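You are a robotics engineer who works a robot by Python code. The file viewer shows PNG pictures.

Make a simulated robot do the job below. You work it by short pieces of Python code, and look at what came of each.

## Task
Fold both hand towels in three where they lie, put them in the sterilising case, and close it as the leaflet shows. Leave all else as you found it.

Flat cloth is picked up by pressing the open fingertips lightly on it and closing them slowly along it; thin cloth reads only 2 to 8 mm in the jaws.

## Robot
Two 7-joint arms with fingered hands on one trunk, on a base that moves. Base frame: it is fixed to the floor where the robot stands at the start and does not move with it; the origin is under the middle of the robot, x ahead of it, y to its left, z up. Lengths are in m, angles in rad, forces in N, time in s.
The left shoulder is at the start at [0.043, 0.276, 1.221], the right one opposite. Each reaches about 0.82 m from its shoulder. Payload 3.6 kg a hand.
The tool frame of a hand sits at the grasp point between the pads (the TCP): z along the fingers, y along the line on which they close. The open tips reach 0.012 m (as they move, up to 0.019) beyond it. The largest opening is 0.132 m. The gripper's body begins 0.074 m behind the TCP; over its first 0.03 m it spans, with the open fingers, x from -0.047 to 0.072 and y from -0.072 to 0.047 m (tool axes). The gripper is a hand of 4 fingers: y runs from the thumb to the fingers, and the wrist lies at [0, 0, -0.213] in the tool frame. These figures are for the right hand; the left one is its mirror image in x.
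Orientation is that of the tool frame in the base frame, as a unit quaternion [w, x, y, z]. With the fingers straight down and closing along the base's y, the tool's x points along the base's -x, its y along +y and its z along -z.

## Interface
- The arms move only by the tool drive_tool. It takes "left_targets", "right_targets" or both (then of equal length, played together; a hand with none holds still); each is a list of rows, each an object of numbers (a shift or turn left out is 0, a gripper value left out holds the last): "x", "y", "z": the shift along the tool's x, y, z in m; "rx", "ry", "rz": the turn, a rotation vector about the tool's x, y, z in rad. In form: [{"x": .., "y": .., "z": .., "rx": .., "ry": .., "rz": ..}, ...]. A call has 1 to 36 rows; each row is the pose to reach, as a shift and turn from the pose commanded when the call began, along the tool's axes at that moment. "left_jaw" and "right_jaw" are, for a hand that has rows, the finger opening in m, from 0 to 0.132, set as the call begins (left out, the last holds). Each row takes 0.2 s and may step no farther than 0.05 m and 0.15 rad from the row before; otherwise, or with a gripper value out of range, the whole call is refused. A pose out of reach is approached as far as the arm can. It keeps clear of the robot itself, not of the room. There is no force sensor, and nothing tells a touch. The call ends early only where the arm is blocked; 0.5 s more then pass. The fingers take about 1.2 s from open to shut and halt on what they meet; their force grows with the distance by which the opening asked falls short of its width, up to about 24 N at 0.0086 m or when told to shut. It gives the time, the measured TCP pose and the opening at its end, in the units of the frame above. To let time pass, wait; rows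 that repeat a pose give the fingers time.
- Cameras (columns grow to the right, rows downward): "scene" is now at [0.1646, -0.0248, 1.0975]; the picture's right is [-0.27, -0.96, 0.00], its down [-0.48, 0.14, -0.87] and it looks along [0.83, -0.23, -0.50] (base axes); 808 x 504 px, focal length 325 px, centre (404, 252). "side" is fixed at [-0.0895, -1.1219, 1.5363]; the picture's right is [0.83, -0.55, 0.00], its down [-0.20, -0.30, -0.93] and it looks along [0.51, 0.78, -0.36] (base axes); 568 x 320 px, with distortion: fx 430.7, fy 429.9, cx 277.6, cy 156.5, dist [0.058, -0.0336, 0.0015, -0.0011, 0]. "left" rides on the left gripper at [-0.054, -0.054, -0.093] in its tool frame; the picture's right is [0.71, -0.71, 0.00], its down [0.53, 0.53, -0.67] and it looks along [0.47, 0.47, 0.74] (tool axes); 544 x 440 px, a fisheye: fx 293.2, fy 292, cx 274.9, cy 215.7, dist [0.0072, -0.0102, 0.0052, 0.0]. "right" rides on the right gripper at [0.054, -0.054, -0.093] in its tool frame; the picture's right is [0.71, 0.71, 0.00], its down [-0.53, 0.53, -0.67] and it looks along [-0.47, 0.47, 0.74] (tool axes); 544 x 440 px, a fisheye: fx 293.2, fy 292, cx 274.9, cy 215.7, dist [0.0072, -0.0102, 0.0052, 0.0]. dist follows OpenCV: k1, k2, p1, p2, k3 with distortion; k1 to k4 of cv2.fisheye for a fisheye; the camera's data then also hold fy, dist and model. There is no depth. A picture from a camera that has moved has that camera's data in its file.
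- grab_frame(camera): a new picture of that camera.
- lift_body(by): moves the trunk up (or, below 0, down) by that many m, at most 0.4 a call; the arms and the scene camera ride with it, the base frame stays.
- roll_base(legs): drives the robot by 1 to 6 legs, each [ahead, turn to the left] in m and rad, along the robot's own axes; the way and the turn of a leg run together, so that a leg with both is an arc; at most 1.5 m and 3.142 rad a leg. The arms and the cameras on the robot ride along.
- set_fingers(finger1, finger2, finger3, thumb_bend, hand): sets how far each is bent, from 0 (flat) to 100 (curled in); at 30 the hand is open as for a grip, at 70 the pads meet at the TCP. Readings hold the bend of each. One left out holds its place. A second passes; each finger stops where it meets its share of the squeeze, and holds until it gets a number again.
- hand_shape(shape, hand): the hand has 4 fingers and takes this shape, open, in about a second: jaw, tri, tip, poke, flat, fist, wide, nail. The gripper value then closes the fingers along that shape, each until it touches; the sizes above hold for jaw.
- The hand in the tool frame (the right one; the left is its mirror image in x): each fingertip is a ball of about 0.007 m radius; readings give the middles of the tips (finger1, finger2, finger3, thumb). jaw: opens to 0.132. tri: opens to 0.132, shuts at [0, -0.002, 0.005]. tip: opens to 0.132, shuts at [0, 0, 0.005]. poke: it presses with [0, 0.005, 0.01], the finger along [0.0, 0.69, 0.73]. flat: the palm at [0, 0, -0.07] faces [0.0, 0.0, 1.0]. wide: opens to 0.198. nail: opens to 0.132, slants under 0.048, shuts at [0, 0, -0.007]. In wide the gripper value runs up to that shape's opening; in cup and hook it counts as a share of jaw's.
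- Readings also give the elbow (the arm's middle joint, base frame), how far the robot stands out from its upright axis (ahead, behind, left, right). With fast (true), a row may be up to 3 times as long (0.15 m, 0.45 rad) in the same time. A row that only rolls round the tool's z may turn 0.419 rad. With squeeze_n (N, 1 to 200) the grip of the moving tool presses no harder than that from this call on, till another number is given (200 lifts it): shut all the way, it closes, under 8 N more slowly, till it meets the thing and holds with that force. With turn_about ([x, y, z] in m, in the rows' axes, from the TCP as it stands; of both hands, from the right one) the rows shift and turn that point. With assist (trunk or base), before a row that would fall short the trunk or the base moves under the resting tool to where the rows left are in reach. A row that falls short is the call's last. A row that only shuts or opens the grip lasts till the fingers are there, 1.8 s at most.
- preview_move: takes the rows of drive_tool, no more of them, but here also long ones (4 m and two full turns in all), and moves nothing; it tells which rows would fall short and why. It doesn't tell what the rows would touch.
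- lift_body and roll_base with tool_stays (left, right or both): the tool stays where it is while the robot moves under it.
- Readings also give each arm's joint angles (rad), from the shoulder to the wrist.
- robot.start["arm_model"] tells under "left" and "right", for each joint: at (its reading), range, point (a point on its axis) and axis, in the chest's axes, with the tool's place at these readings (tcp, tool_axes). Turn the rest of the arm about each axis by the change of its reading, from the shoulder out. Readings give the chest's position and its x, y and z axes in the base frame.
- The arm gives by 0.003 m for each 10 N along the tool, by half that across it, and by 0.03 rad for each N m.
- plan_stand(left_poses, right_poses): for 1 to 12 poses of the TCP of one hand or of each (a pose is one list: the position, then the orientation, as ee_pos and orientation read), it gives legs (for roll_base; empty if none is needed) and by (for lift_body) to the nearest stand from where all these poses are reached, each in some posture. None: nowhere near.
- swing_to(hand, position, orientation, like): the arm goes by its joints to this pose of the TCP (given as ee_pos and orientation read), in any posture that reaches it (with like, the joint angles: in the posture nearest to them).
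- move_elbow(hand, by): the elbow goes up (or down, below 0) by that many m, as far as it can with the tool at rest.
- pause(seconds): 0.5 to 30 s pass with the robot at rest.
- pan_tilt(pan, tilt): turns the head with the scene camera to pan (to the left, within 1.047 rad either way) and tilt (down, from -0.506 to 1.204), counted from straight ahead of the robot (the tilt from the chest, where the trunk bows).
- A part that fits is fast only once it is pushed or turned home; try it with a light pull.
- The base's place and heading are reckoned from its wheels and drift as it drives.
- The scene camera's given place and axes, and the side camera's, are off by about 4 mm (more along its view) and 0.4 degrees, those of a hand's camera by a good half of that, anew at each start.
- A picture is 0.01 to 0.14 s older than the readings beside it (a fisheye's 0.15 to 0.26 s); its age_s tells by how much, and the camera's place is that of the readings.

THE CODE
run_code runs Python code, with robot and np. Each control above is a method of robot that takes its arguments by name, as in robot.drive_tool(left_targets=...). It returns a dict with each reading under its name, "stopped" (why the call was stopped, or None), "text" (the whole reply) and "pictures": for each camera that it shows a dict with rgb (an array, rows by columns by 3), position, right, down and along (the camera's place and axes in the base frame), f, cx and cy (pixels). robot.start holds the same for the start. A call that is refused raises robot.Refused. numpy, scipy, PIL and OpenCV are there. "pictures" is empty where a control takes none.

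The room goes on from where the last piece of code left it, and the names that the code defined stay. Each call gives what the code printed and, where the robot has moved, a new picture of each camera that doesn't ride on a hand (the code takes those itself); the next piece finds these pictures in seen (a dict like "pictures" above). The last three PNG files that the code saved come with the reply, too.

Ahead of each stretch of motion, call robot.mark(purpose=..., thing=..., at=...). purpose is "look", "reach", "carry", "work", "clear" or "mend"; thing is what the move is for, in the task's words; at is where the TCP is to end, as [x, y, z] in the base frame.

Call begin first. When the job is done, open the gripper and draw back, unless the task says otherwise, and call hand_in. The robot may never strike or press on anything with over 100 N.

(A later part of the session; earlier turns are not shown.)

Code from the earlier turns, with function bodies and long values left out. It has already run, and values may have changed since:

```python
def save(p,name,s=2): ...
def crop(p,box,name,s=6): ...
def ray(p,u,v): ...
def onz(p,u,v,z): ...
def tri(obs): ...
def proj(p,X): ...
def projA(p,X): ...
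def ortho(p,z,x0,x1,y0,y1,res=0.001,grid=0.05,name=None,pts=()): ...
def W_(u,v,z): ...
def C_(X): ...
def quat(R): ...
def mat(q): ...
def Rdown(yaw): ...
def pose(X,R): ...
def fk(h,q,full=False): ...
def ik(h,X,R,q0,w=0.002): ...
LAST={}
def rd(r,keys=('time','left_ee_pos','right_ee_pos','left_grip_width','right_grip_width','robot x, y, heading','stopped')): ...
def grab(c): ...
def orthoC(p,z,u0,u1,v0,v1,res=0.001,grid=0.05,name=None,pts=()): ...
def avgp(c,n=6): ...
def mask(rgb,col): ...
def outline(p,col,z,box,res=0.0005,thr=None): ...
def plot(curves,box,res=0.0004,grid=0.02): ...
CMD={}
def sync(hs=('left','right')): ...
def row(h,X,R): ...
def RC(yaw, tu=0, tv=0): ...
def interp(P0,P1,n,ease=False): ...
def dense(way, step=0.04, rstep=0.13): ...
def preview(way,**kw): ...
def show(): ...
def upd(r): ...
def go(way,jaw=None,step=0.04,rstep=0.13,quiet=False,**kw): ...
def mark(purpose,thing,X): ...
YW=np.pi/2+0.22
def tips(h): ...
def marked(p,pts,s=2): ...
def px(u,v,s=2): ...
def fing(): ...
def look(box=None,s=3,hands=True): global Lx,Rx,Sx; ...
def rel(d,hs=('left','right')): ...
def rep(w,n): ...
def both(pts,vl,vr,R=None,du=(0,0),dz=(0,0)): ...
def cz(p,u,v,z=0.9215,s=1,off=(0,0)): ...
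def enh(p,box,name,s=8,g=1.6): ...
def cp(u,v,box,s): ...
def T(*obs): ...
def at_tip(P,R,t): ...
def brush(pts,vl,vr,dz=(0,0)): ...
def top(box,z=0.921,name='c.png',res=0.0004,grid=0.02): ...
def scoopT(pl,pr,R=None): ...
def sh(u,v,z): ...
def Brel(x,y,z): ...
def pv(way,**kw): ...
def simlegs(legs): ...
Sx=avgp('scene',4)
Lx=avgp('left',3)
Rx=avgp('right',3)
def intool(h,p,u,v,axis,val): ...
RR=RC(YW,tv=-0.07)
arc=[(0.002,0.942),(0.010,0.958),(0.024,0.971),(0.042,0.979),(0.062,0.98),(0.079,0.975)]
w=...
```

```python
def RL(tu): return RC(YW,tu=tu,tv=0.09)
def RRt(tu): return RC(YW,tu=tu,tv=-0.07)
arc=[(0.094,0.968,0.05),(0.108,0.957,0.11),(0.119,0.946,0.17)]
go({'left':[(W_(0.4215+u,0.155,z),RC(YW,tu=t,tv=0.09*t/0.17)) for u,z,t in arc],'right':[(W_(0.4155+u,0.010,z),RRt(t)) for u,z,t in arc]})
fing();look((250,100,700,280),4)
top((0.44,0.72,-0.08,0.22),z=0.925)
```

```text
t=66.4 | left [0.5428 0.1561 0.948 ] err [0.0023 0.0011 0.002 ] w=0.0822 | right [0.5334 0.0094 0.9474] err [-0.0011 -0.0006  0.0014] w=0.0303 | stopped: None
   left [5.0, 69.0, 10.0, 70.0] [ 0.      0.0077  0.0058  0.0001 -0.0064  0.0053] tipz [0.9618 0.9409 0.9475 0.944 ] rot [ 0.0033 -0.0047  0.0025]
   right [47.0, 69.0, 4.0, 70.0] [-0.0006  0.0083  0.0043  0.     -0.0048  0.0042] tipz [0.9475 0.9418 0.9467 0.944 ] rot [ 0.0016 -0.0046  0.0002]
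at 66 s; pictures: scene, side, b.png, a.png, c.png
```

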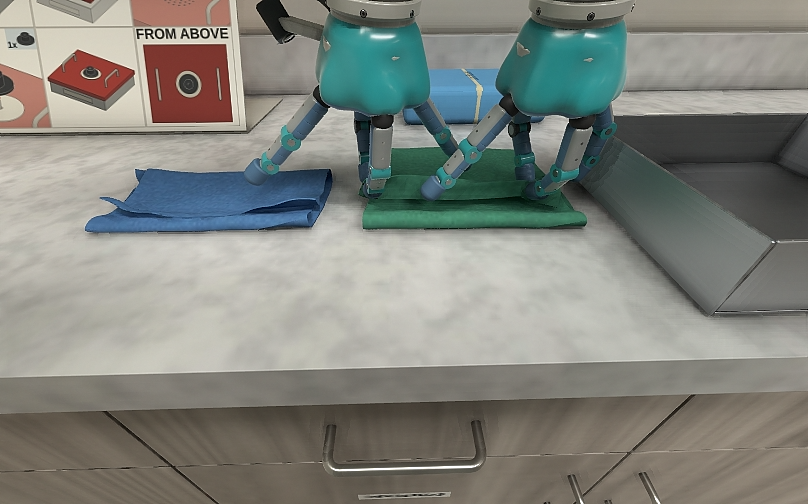

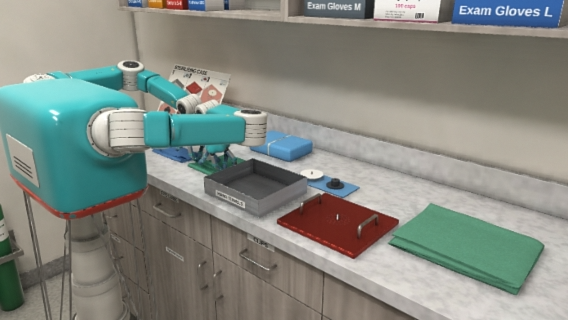

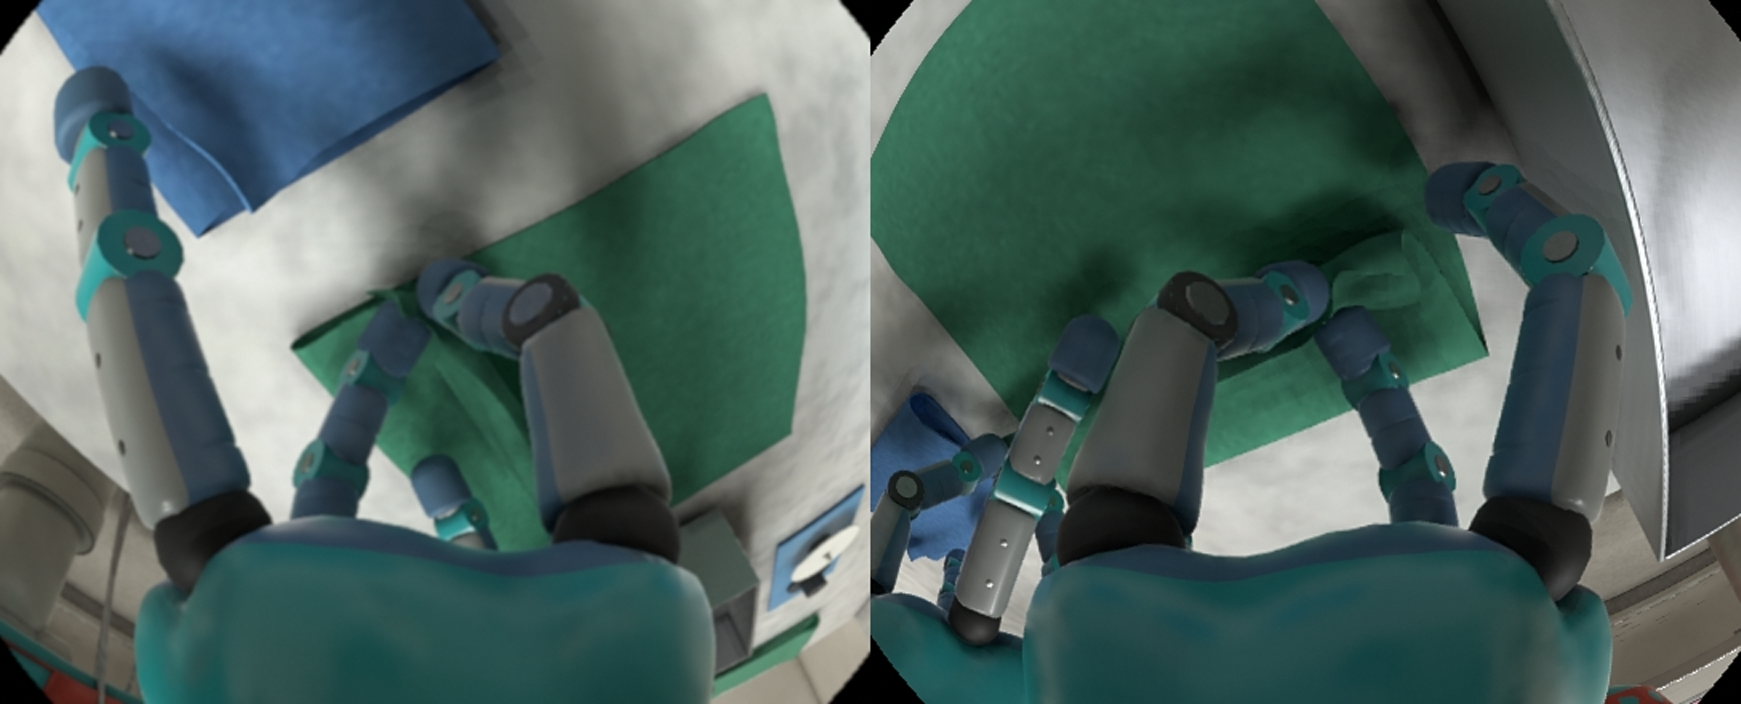

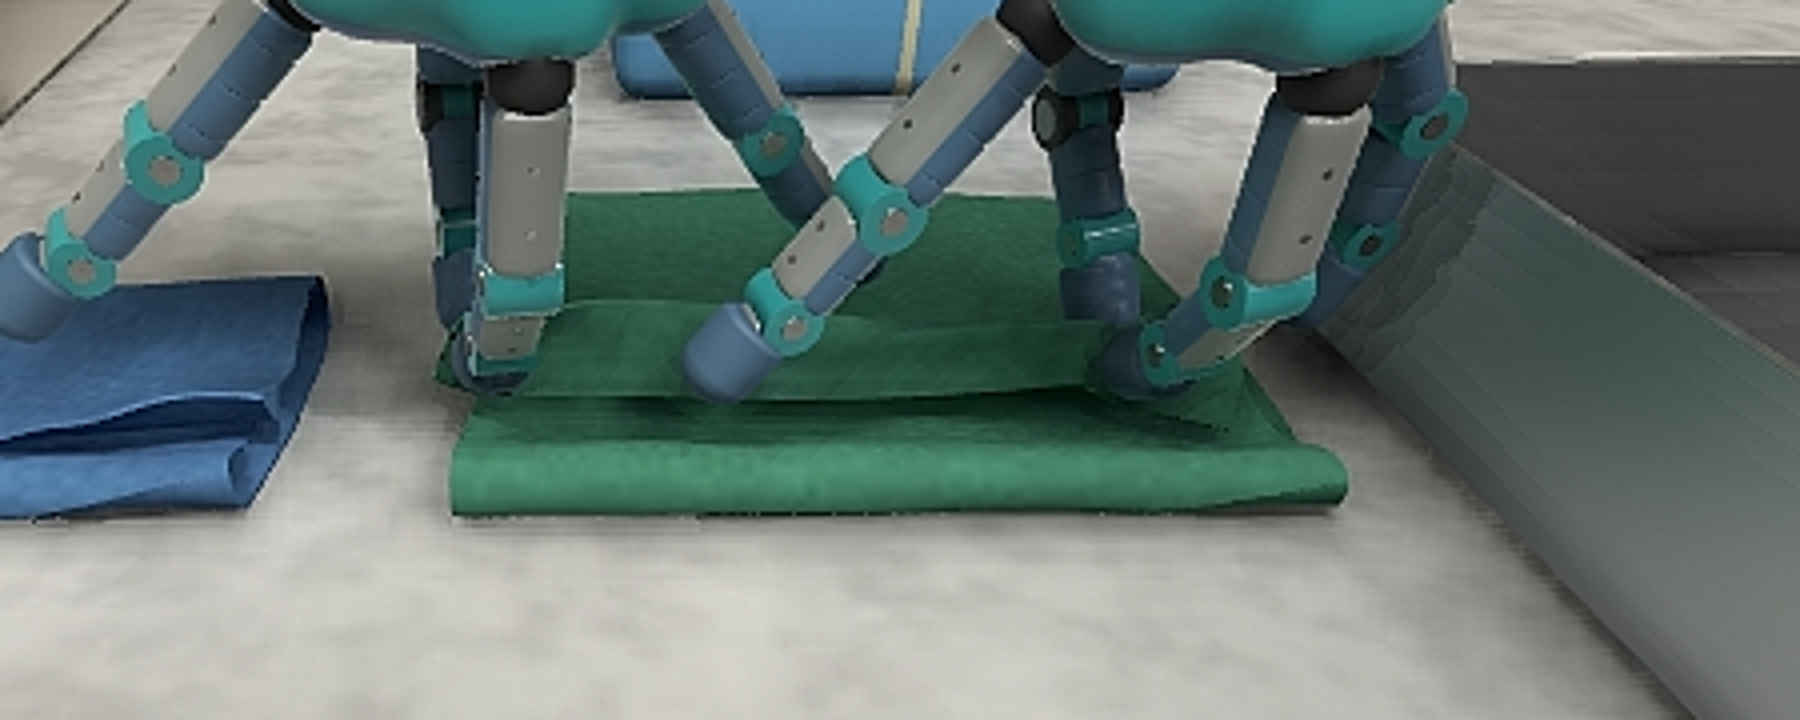

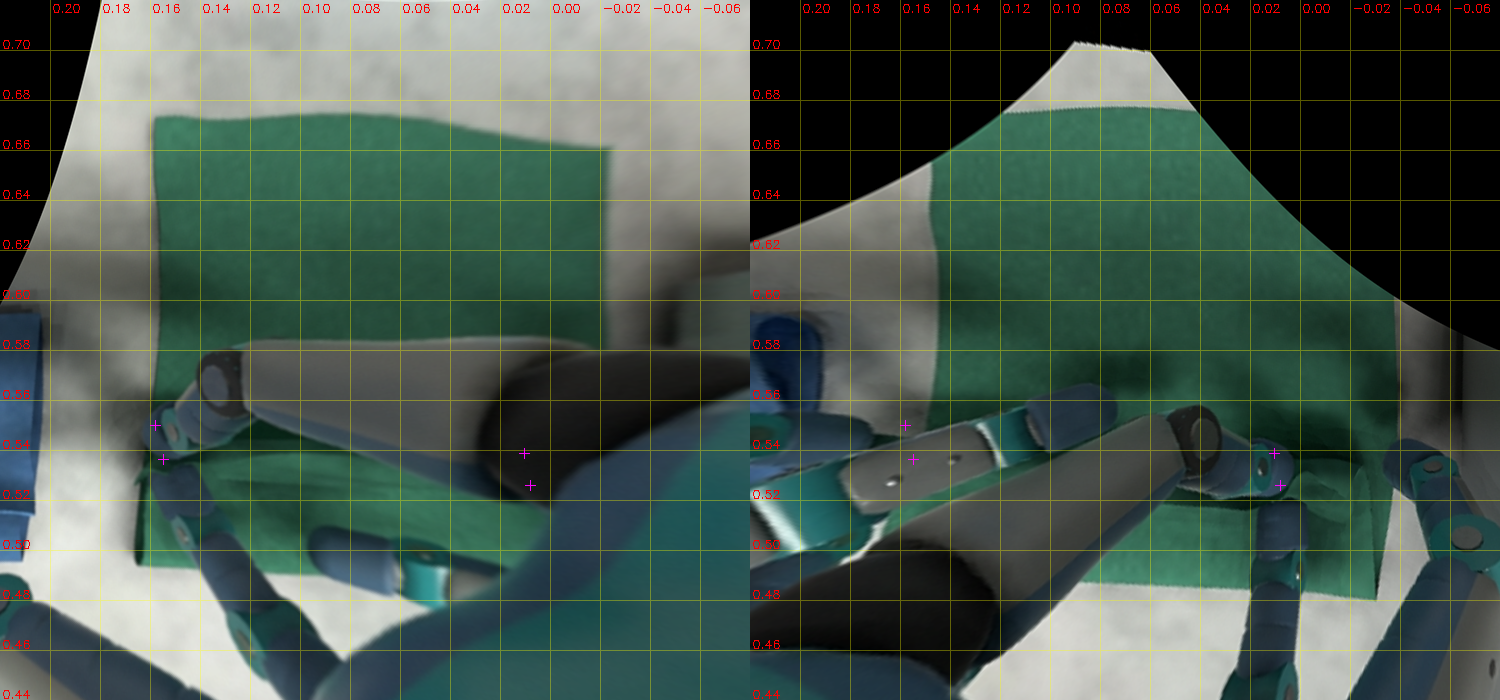

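```python
go({'left':[(W_(0.531,0.155,0.948),RL(0.17)),(W_(0.521,0.155,0.945),RL(0.17))],'right':[(W_(0.526,0.010,0.948),RRt(0.17)),(W_(0.518,0.010,0.945),RRt(0.17))]})
fing();look((250,100,700,280),4)
top((0.44,0.72,-0.08,0.22),z=0.925)
```

```text
t=67.3 | left [0.523  0.1567 0.9462] err [0.002  0.0017 0.0012] w=0.0822 | right [0.5163 0.0099 0.9447] err [-0.0017 -0.0001 -0.0003] w=0.0303 | stopped: None
   left [5.0, 69.0, 10.0, 70.0] [ 0.      0.0077  0.0058  0.0001 -0.0064  0.0053] tipz [0.9599 0.9391 0.9458 0.9422] rot [ 0.0017 -0.0033  0.0052]
   right [47.0, 69.0, 4.0, 70.0] [-0.0006  0.0083  0.0043  0.     -0.0048  0.0042] tipz [0.9447 0.9391 0.9441 0.9413] rot [ 0.003  -0.0032  0.0003]
at 67 s; pictures: scene, side, b.png, a.png, c.png
```

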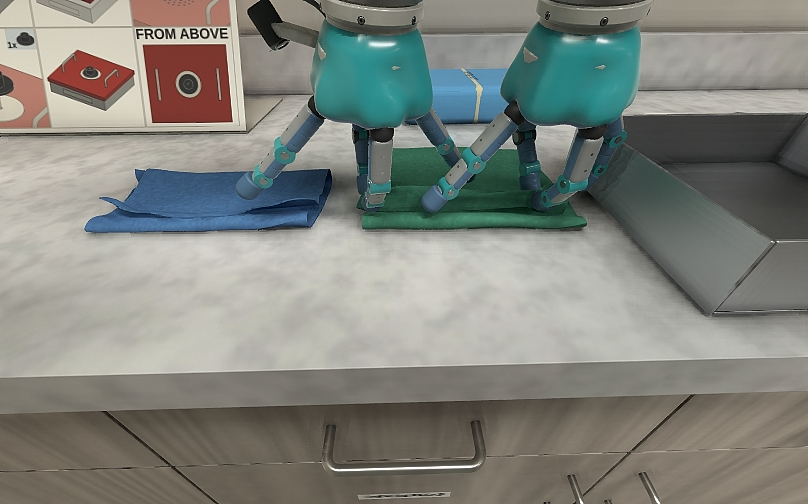

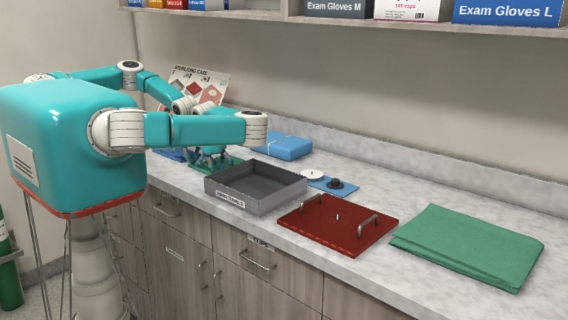

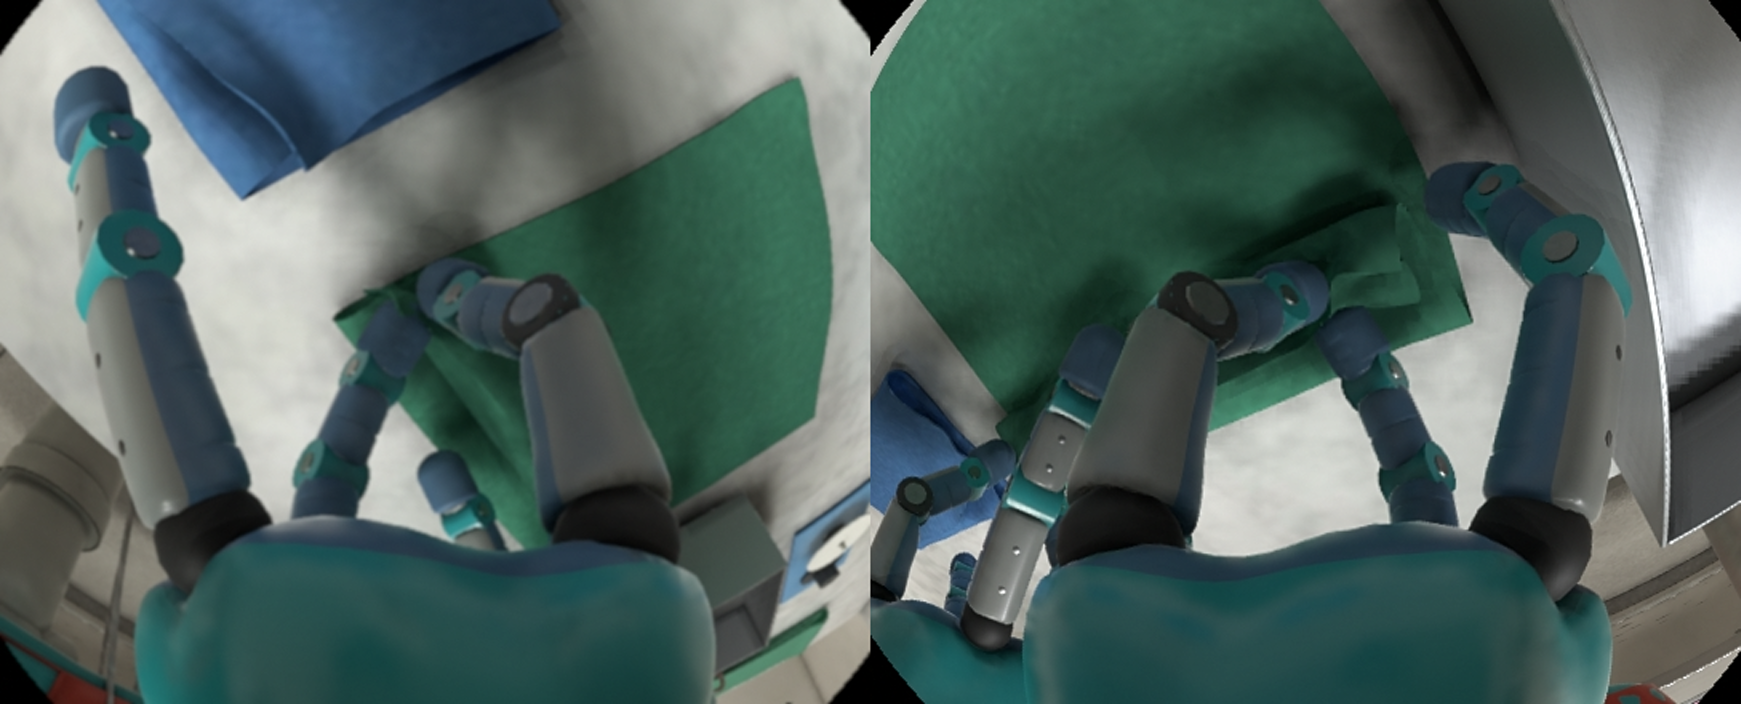

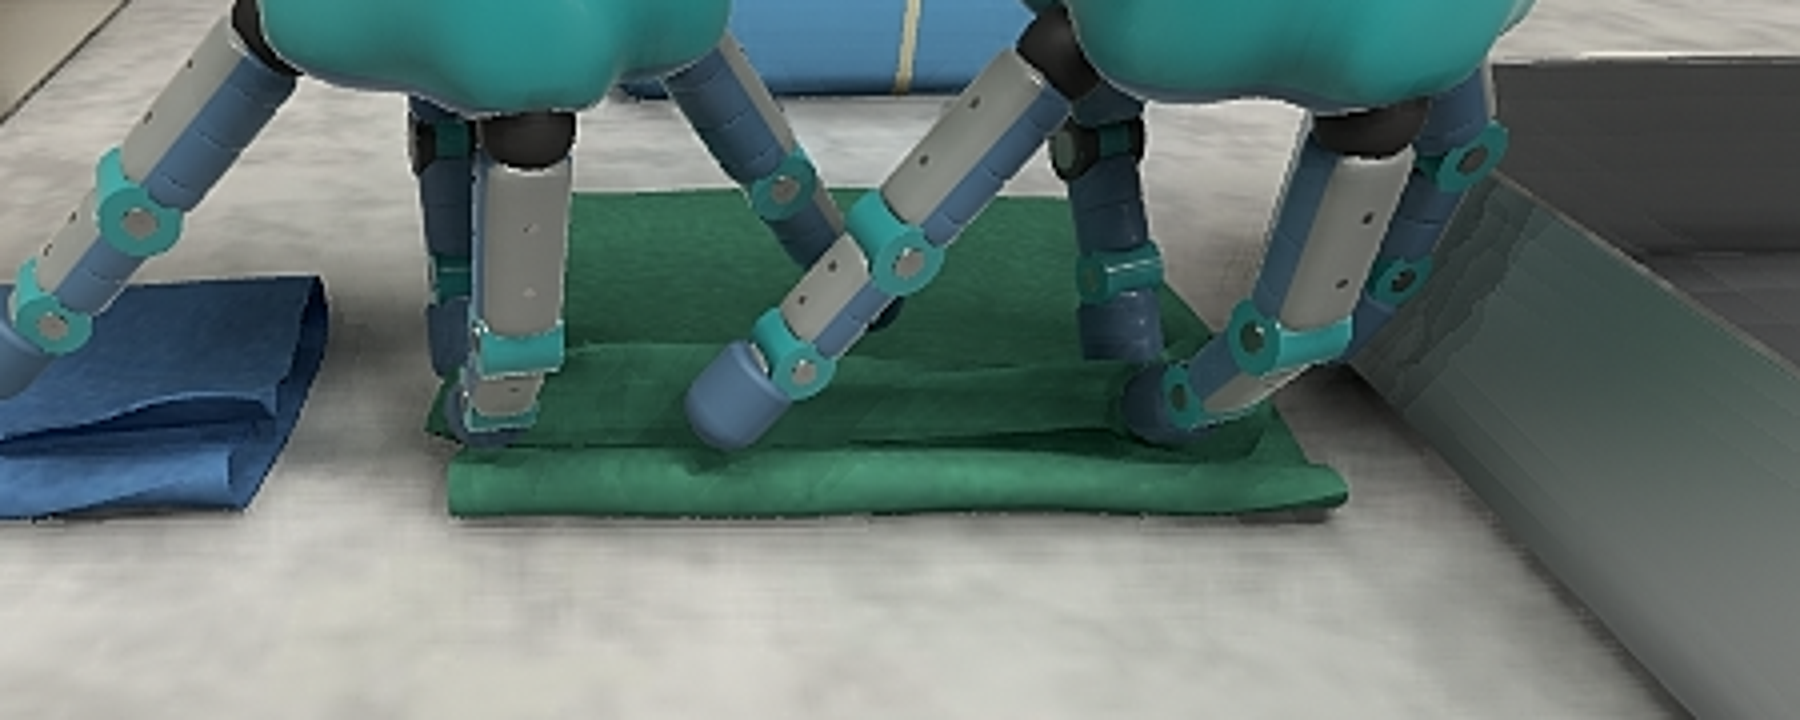

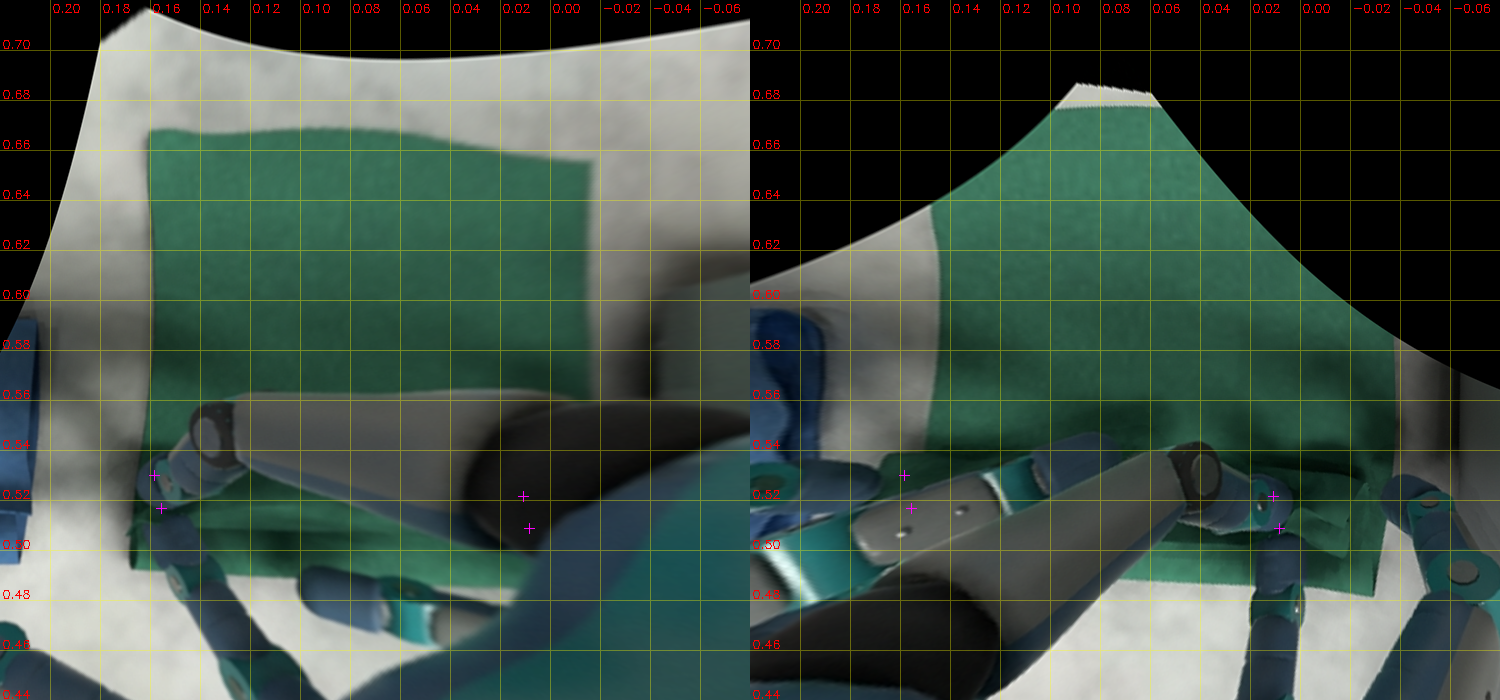

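```python
print('fold',cz(Sx,365,229,0.925),cz(Sx,470,228,0.925),cz(Sx,580,228,0.925))
print('far',cz(Sx,395,148.3,0.92),cz(Sx,450,147,0.92),cz(Sx,510,149,0.92))
print('far L cam',cz(Lx,798,76,0.92,1.6),cz(Lx,814,417,0.92,1.6),'fold L',cz(Lx,334,320,0.925,1.6),'fold R',cz(Rx,1472-870.4,322,0.925,1.6))
```

```text
fold [0.4858 0.1607 0.925 ] [0.4833 0.0697 0.925 ] [ 0.4792 -0.0257  0.925 ]
far [0.6803 0.1306 0.92  ] [0.6817 0.0562 0.92  ] [ 0.6712 -0.0228  0.92  ]
far L cam [0.6726 0.1586 0.92  ] [ 0.6597 -0.0261  0.92  ] fold L [0.4926 0.1669 0.925 ] fold R [ 0.4815 -0.0291  0.925 ]
at 67 s; pictures: none, as the robot has not moved
```

```python
go({'left':[(W_(0.530,0.155,0.948),RL(0.17)),(W_(0.538,0.155,0.947),RL(0.17))],'right':[(W_(0.526,0.010,0.948),RRt(0.17)),(W_(0.533,0.010,0.948),RRt(0.17))]})
mark('clear','green hand towel',W_(0.538,0.155,0.947))
upd(robot.set_fingers(finger2=55,thumb_bend=58,hand='left'));upd(robot.set_fingers(finger2=55,thumb_bend=58,hand='right'))
fing();print([C_(tips(h)[1]) for h in ('left','right')]);look((320,130,620,250),6)
top((0.44,0.72,-0.08,0.22),z=0.928)
```

```text
t=68.0 | left [0.5385 0.1557 0.9488] err [0.0005 0.0007 0.0018] w=0.0822 | right [0.5317 0.0081 0.9475] err [-0.0013 -0.0019 -0.0005] w=0.0303 | stopped: None
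   left [5.0, 62.0, 10.0, 57.0] [ 0.0005  0.0208  0.0051 -0.0003 -0.0284  0.0056] tipz [0.9625 0.9399 0.9484 0.9487] rot [ 0.0017 -0.0033  0.0052]
   right [47.0, 56.0, 4.0, 57.0] [ 0.0005  0.0289  0.0046  0.0004 -0.0281  0.0046] tipz [0.9475 0.9386 0.9469 0.9473] rot [ 0.003  -0.0032  0.0003]
[array([0.5194, 0.1513, 0.9399]), array([0.5046, 0.0009, 0.9386])]
at 71 s; pictures: scene, side, b.png, a.png, c.png
```

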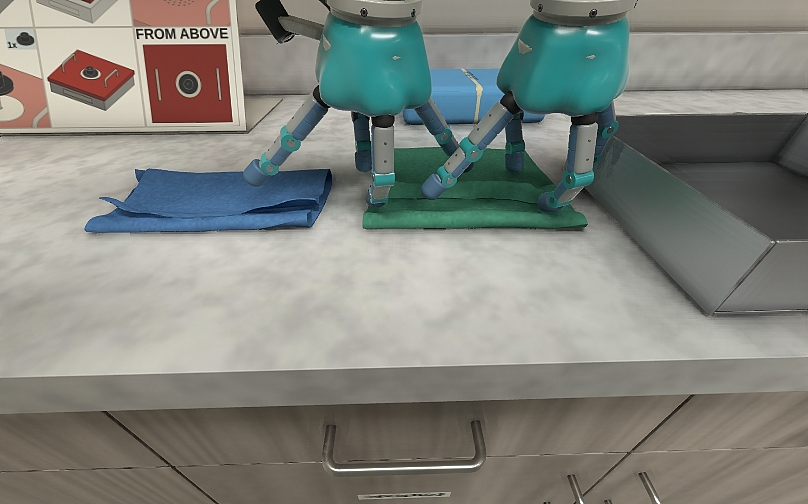

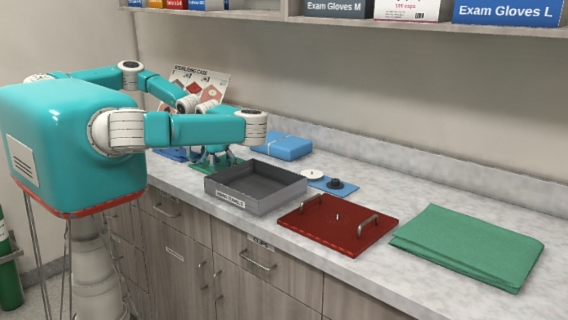

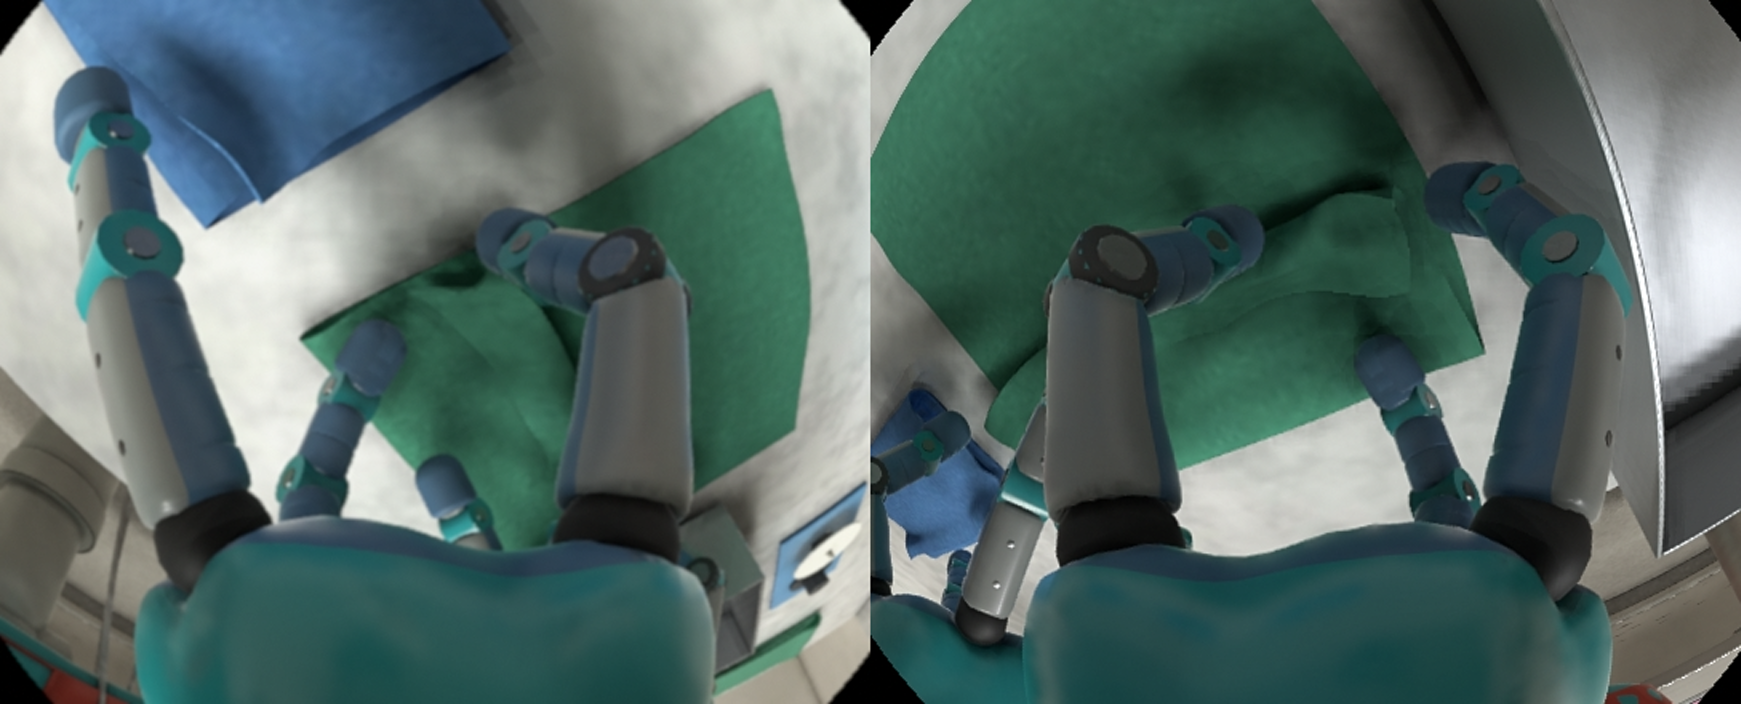

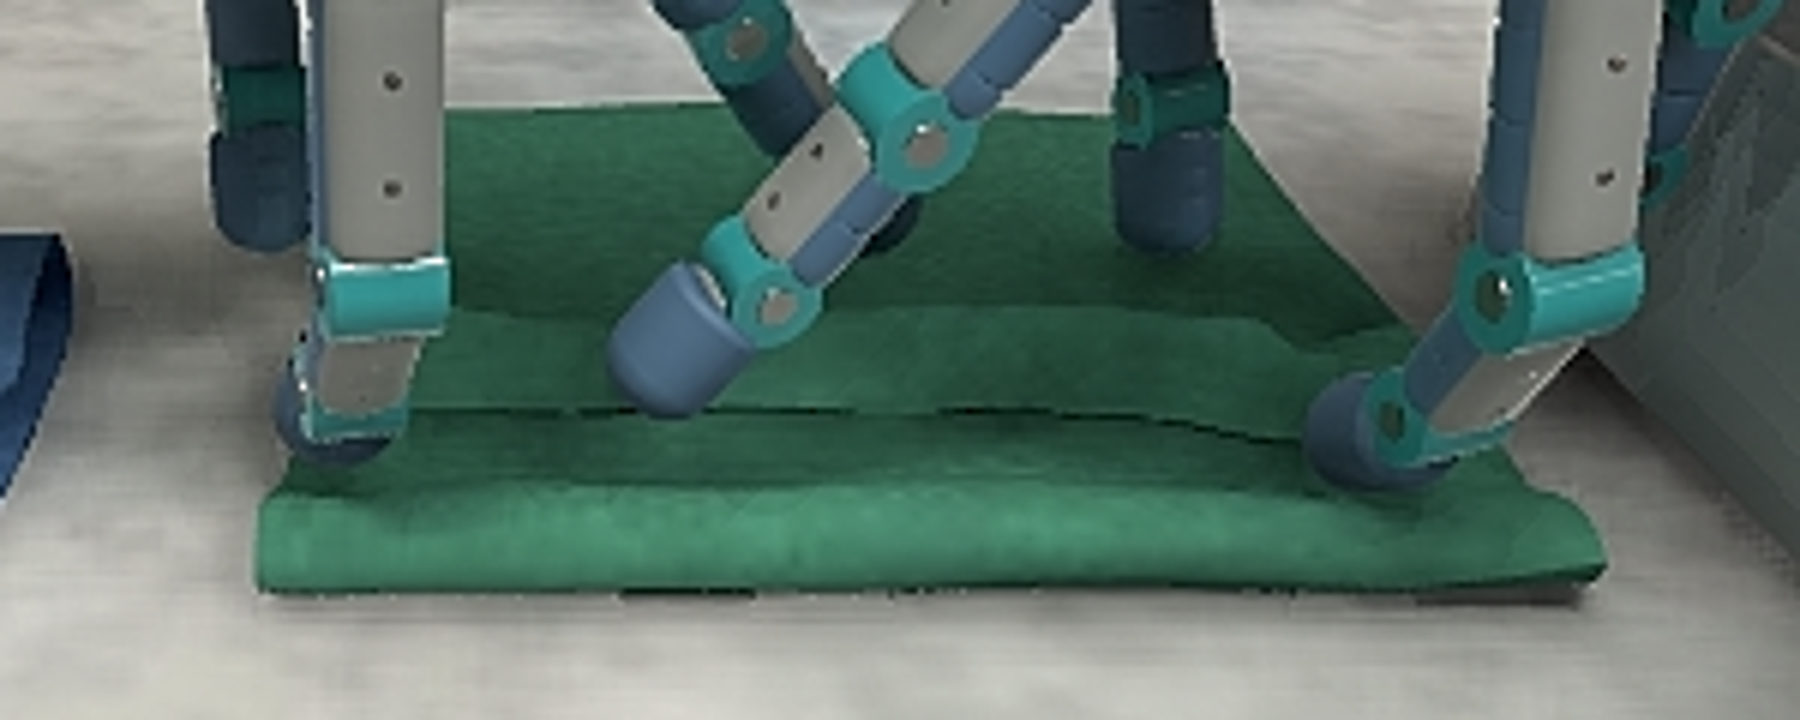

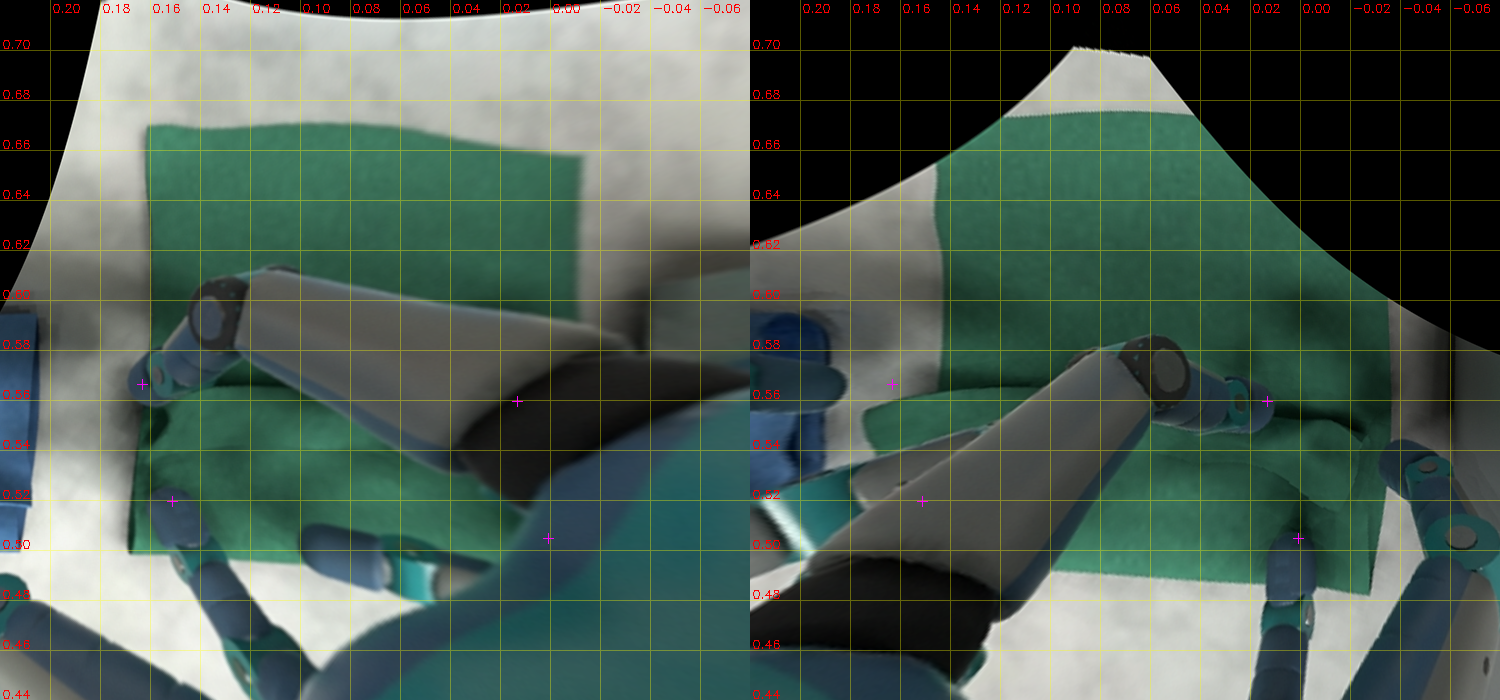

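```python
Sx=avgp('scene',8);Lx=avgp('left',6);Rx=avgp('right',6)
bS=(355,160);enh(Sx,(355,160,595,235),'a.png',8,2.0)
bL=(180,120);enh(Lx,(180,120,380,340),'b.png',5,2.0)
bR=(55,90);enh(Rx,(55,90,395,300),'c.png',5,2.0)
```

```text
at 71 s; pictures: a.png, b.png, c.png
```

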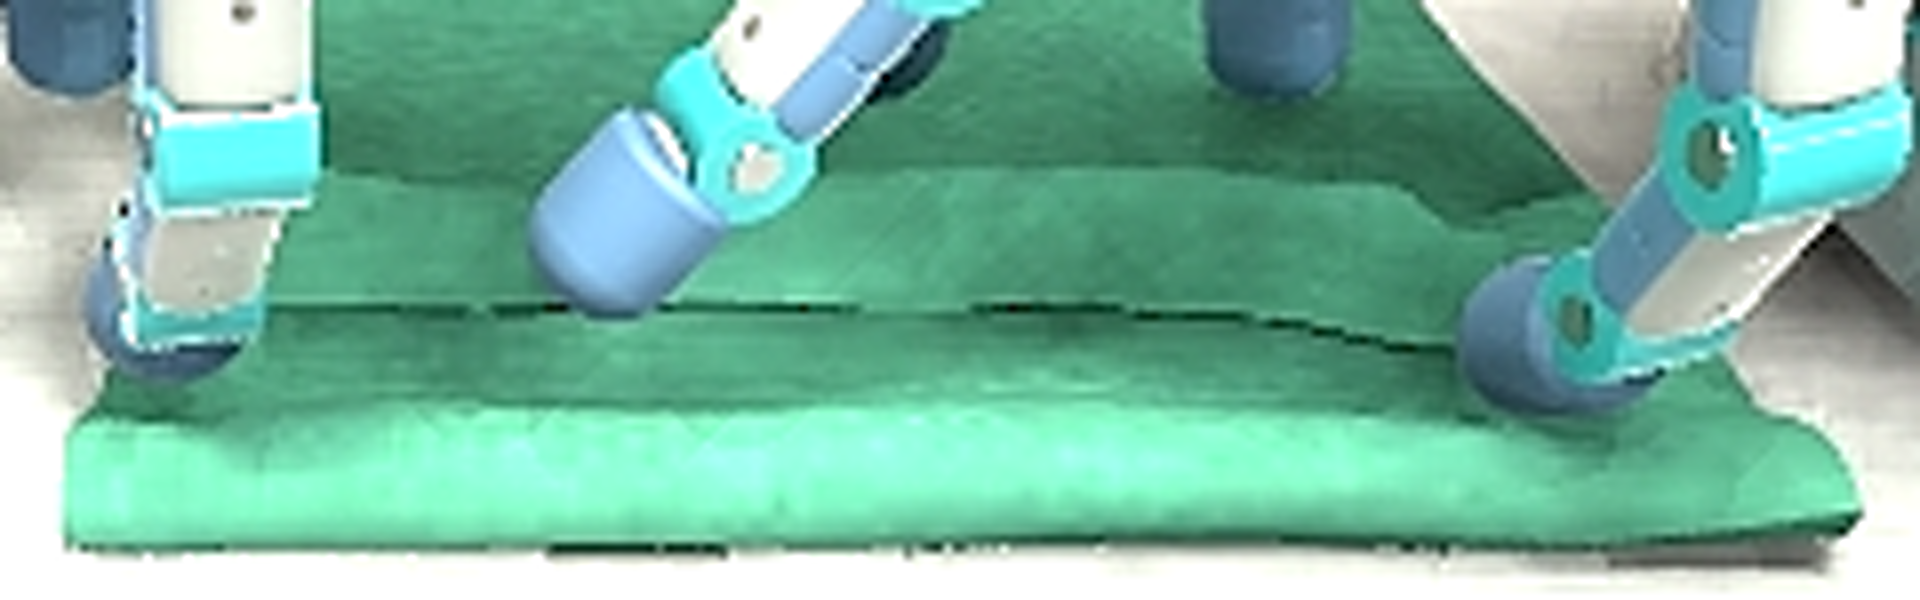

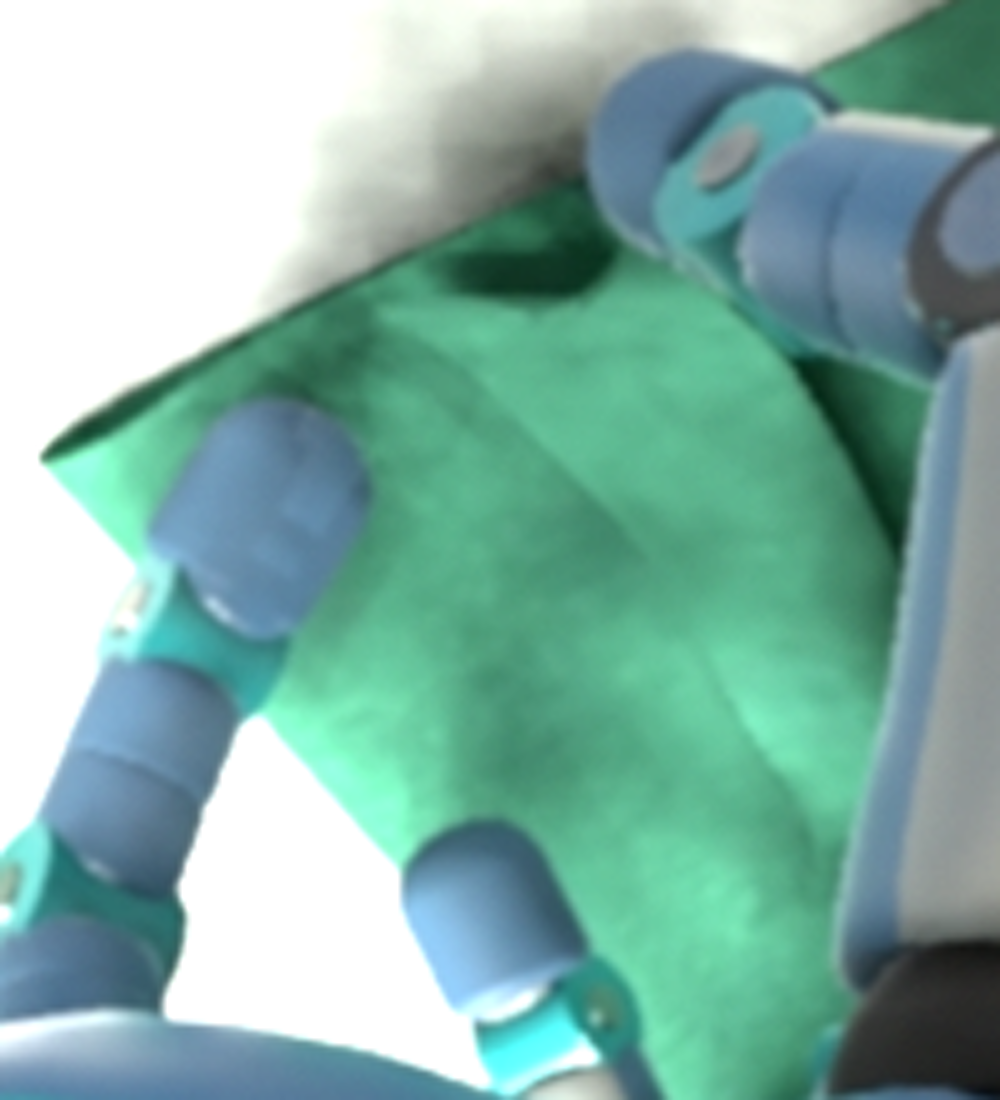

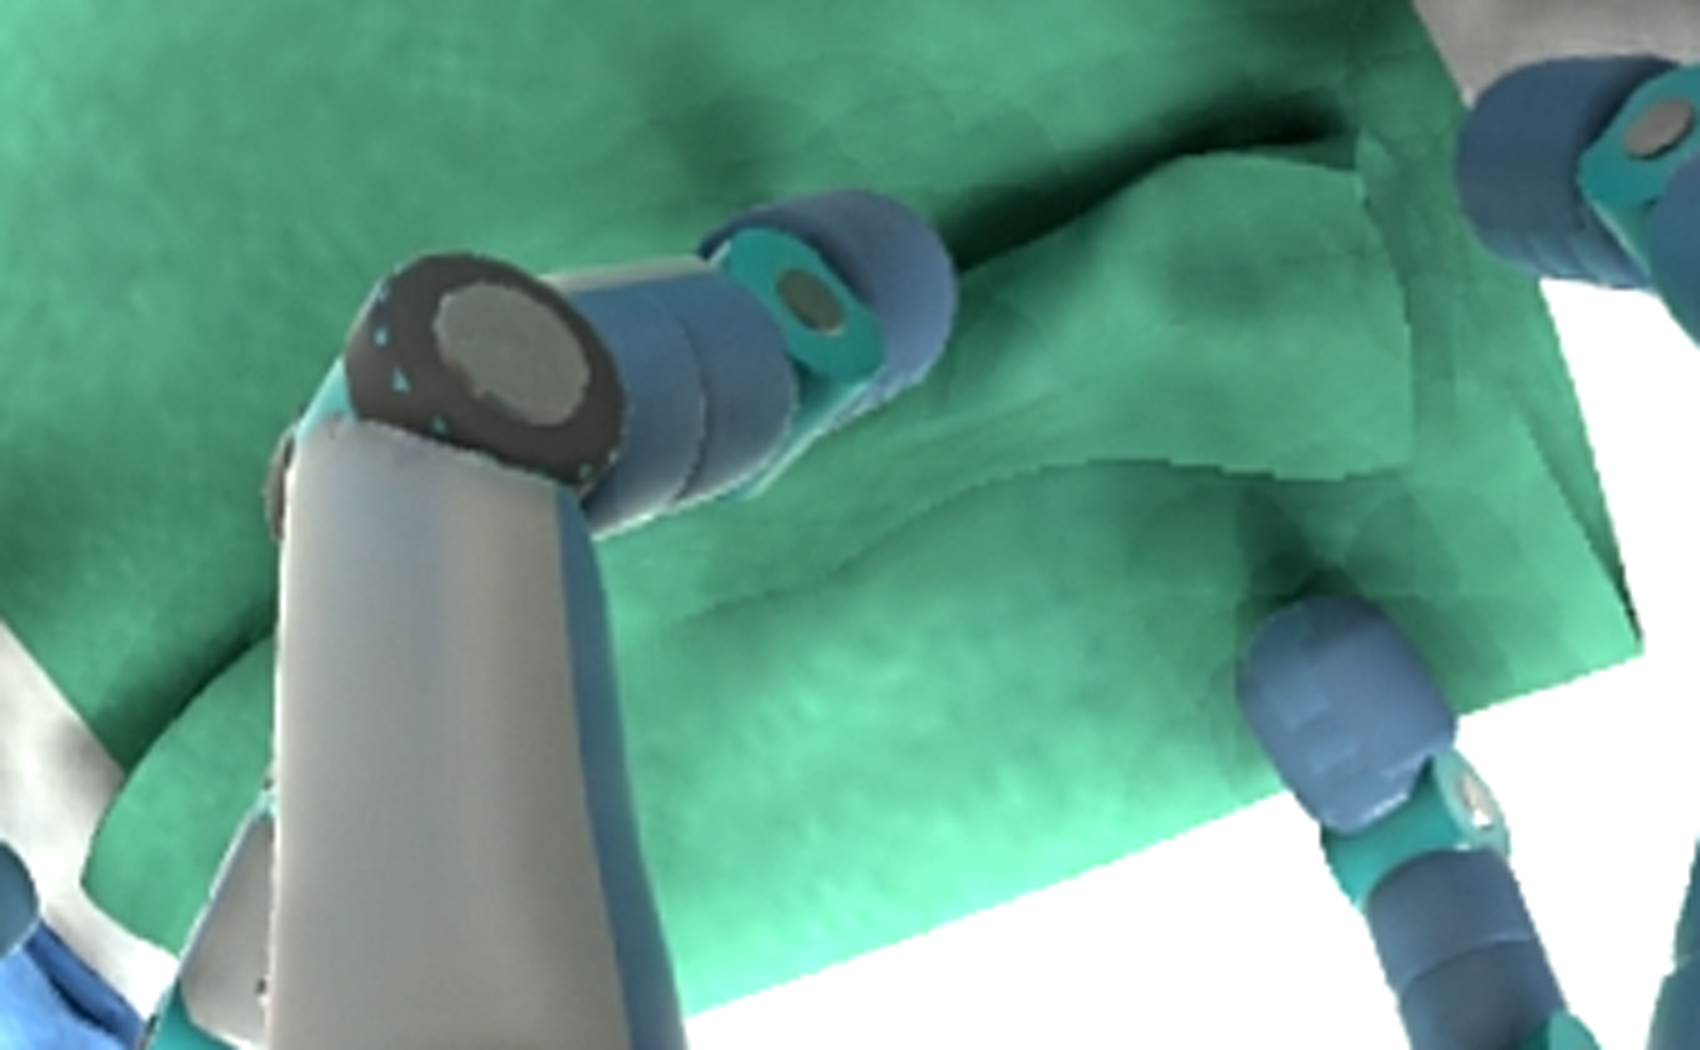

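```python
def tipway(i,pl,pr,Rl=None,Rr=None):
    out={}
    for h,ps,R in (('left',pl,Rl),('right',pr,Rr)):
        if ps is None: continue
        R=CMD[h][1] if R is None else R
        t=np.array(LAST[h+'_fingertips'][i]);e=np.array(LAST[h+'_ee_pos'])-CMD[h][0]
        out[h]=[(W_(*p)-R@t-e,R) for p in ps]
    return out
w=tipway(1,[(0.52,0.144,0.934),(0.526,0.142,0.9315),(0.536,0.142,0.9315),(0.547,0.142,0.932)],[(0.511,0.007,0.934),(0.518,0.010,0.9312),(0.529,0.010,0.9312),(0.54,0.010,0.932)])
mark('work','green hand towel: turn the hem out',w['left'][-1][0])
go(w)
fing();print([C_(tips(h)[1]) for h in ('left','right')]);look((320,130,620,250),6)
```

```text
t=71.9 | left [0.5667 0.1471 0.9402] err [0.0011 0.0015 0.0011] w=0.0861 | right [0.5669 0.018  0.9421] err [-0.0015 -0.0011  0.0008] w=0.0378 | stopped: None
   left [5.0, 58.0, 10.0, 57.0] [ 0.0004  0.0273  0.0049 -0.0003 -0.0284  0.0056] tipz [0.9539 0.9303 0.9397 0.94  ] rot [ 0.0017 -0.0005  0.0053]
   right [47.0, 55.0, 4.0, 57.0] [-0.0008  0.0311  0.0051  0.0004 -0.0281  0.0046] tipz [0.9421 0.9322 0.9415 0.9419] rot [ 0.003  -0.0032  0.0003]
[array([0.5415, 0.1411, 0.9303]), array([0.5376, 0.0117, 0.9322])]
at 72 s; pictures: scene, side, b.png, a.png
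```

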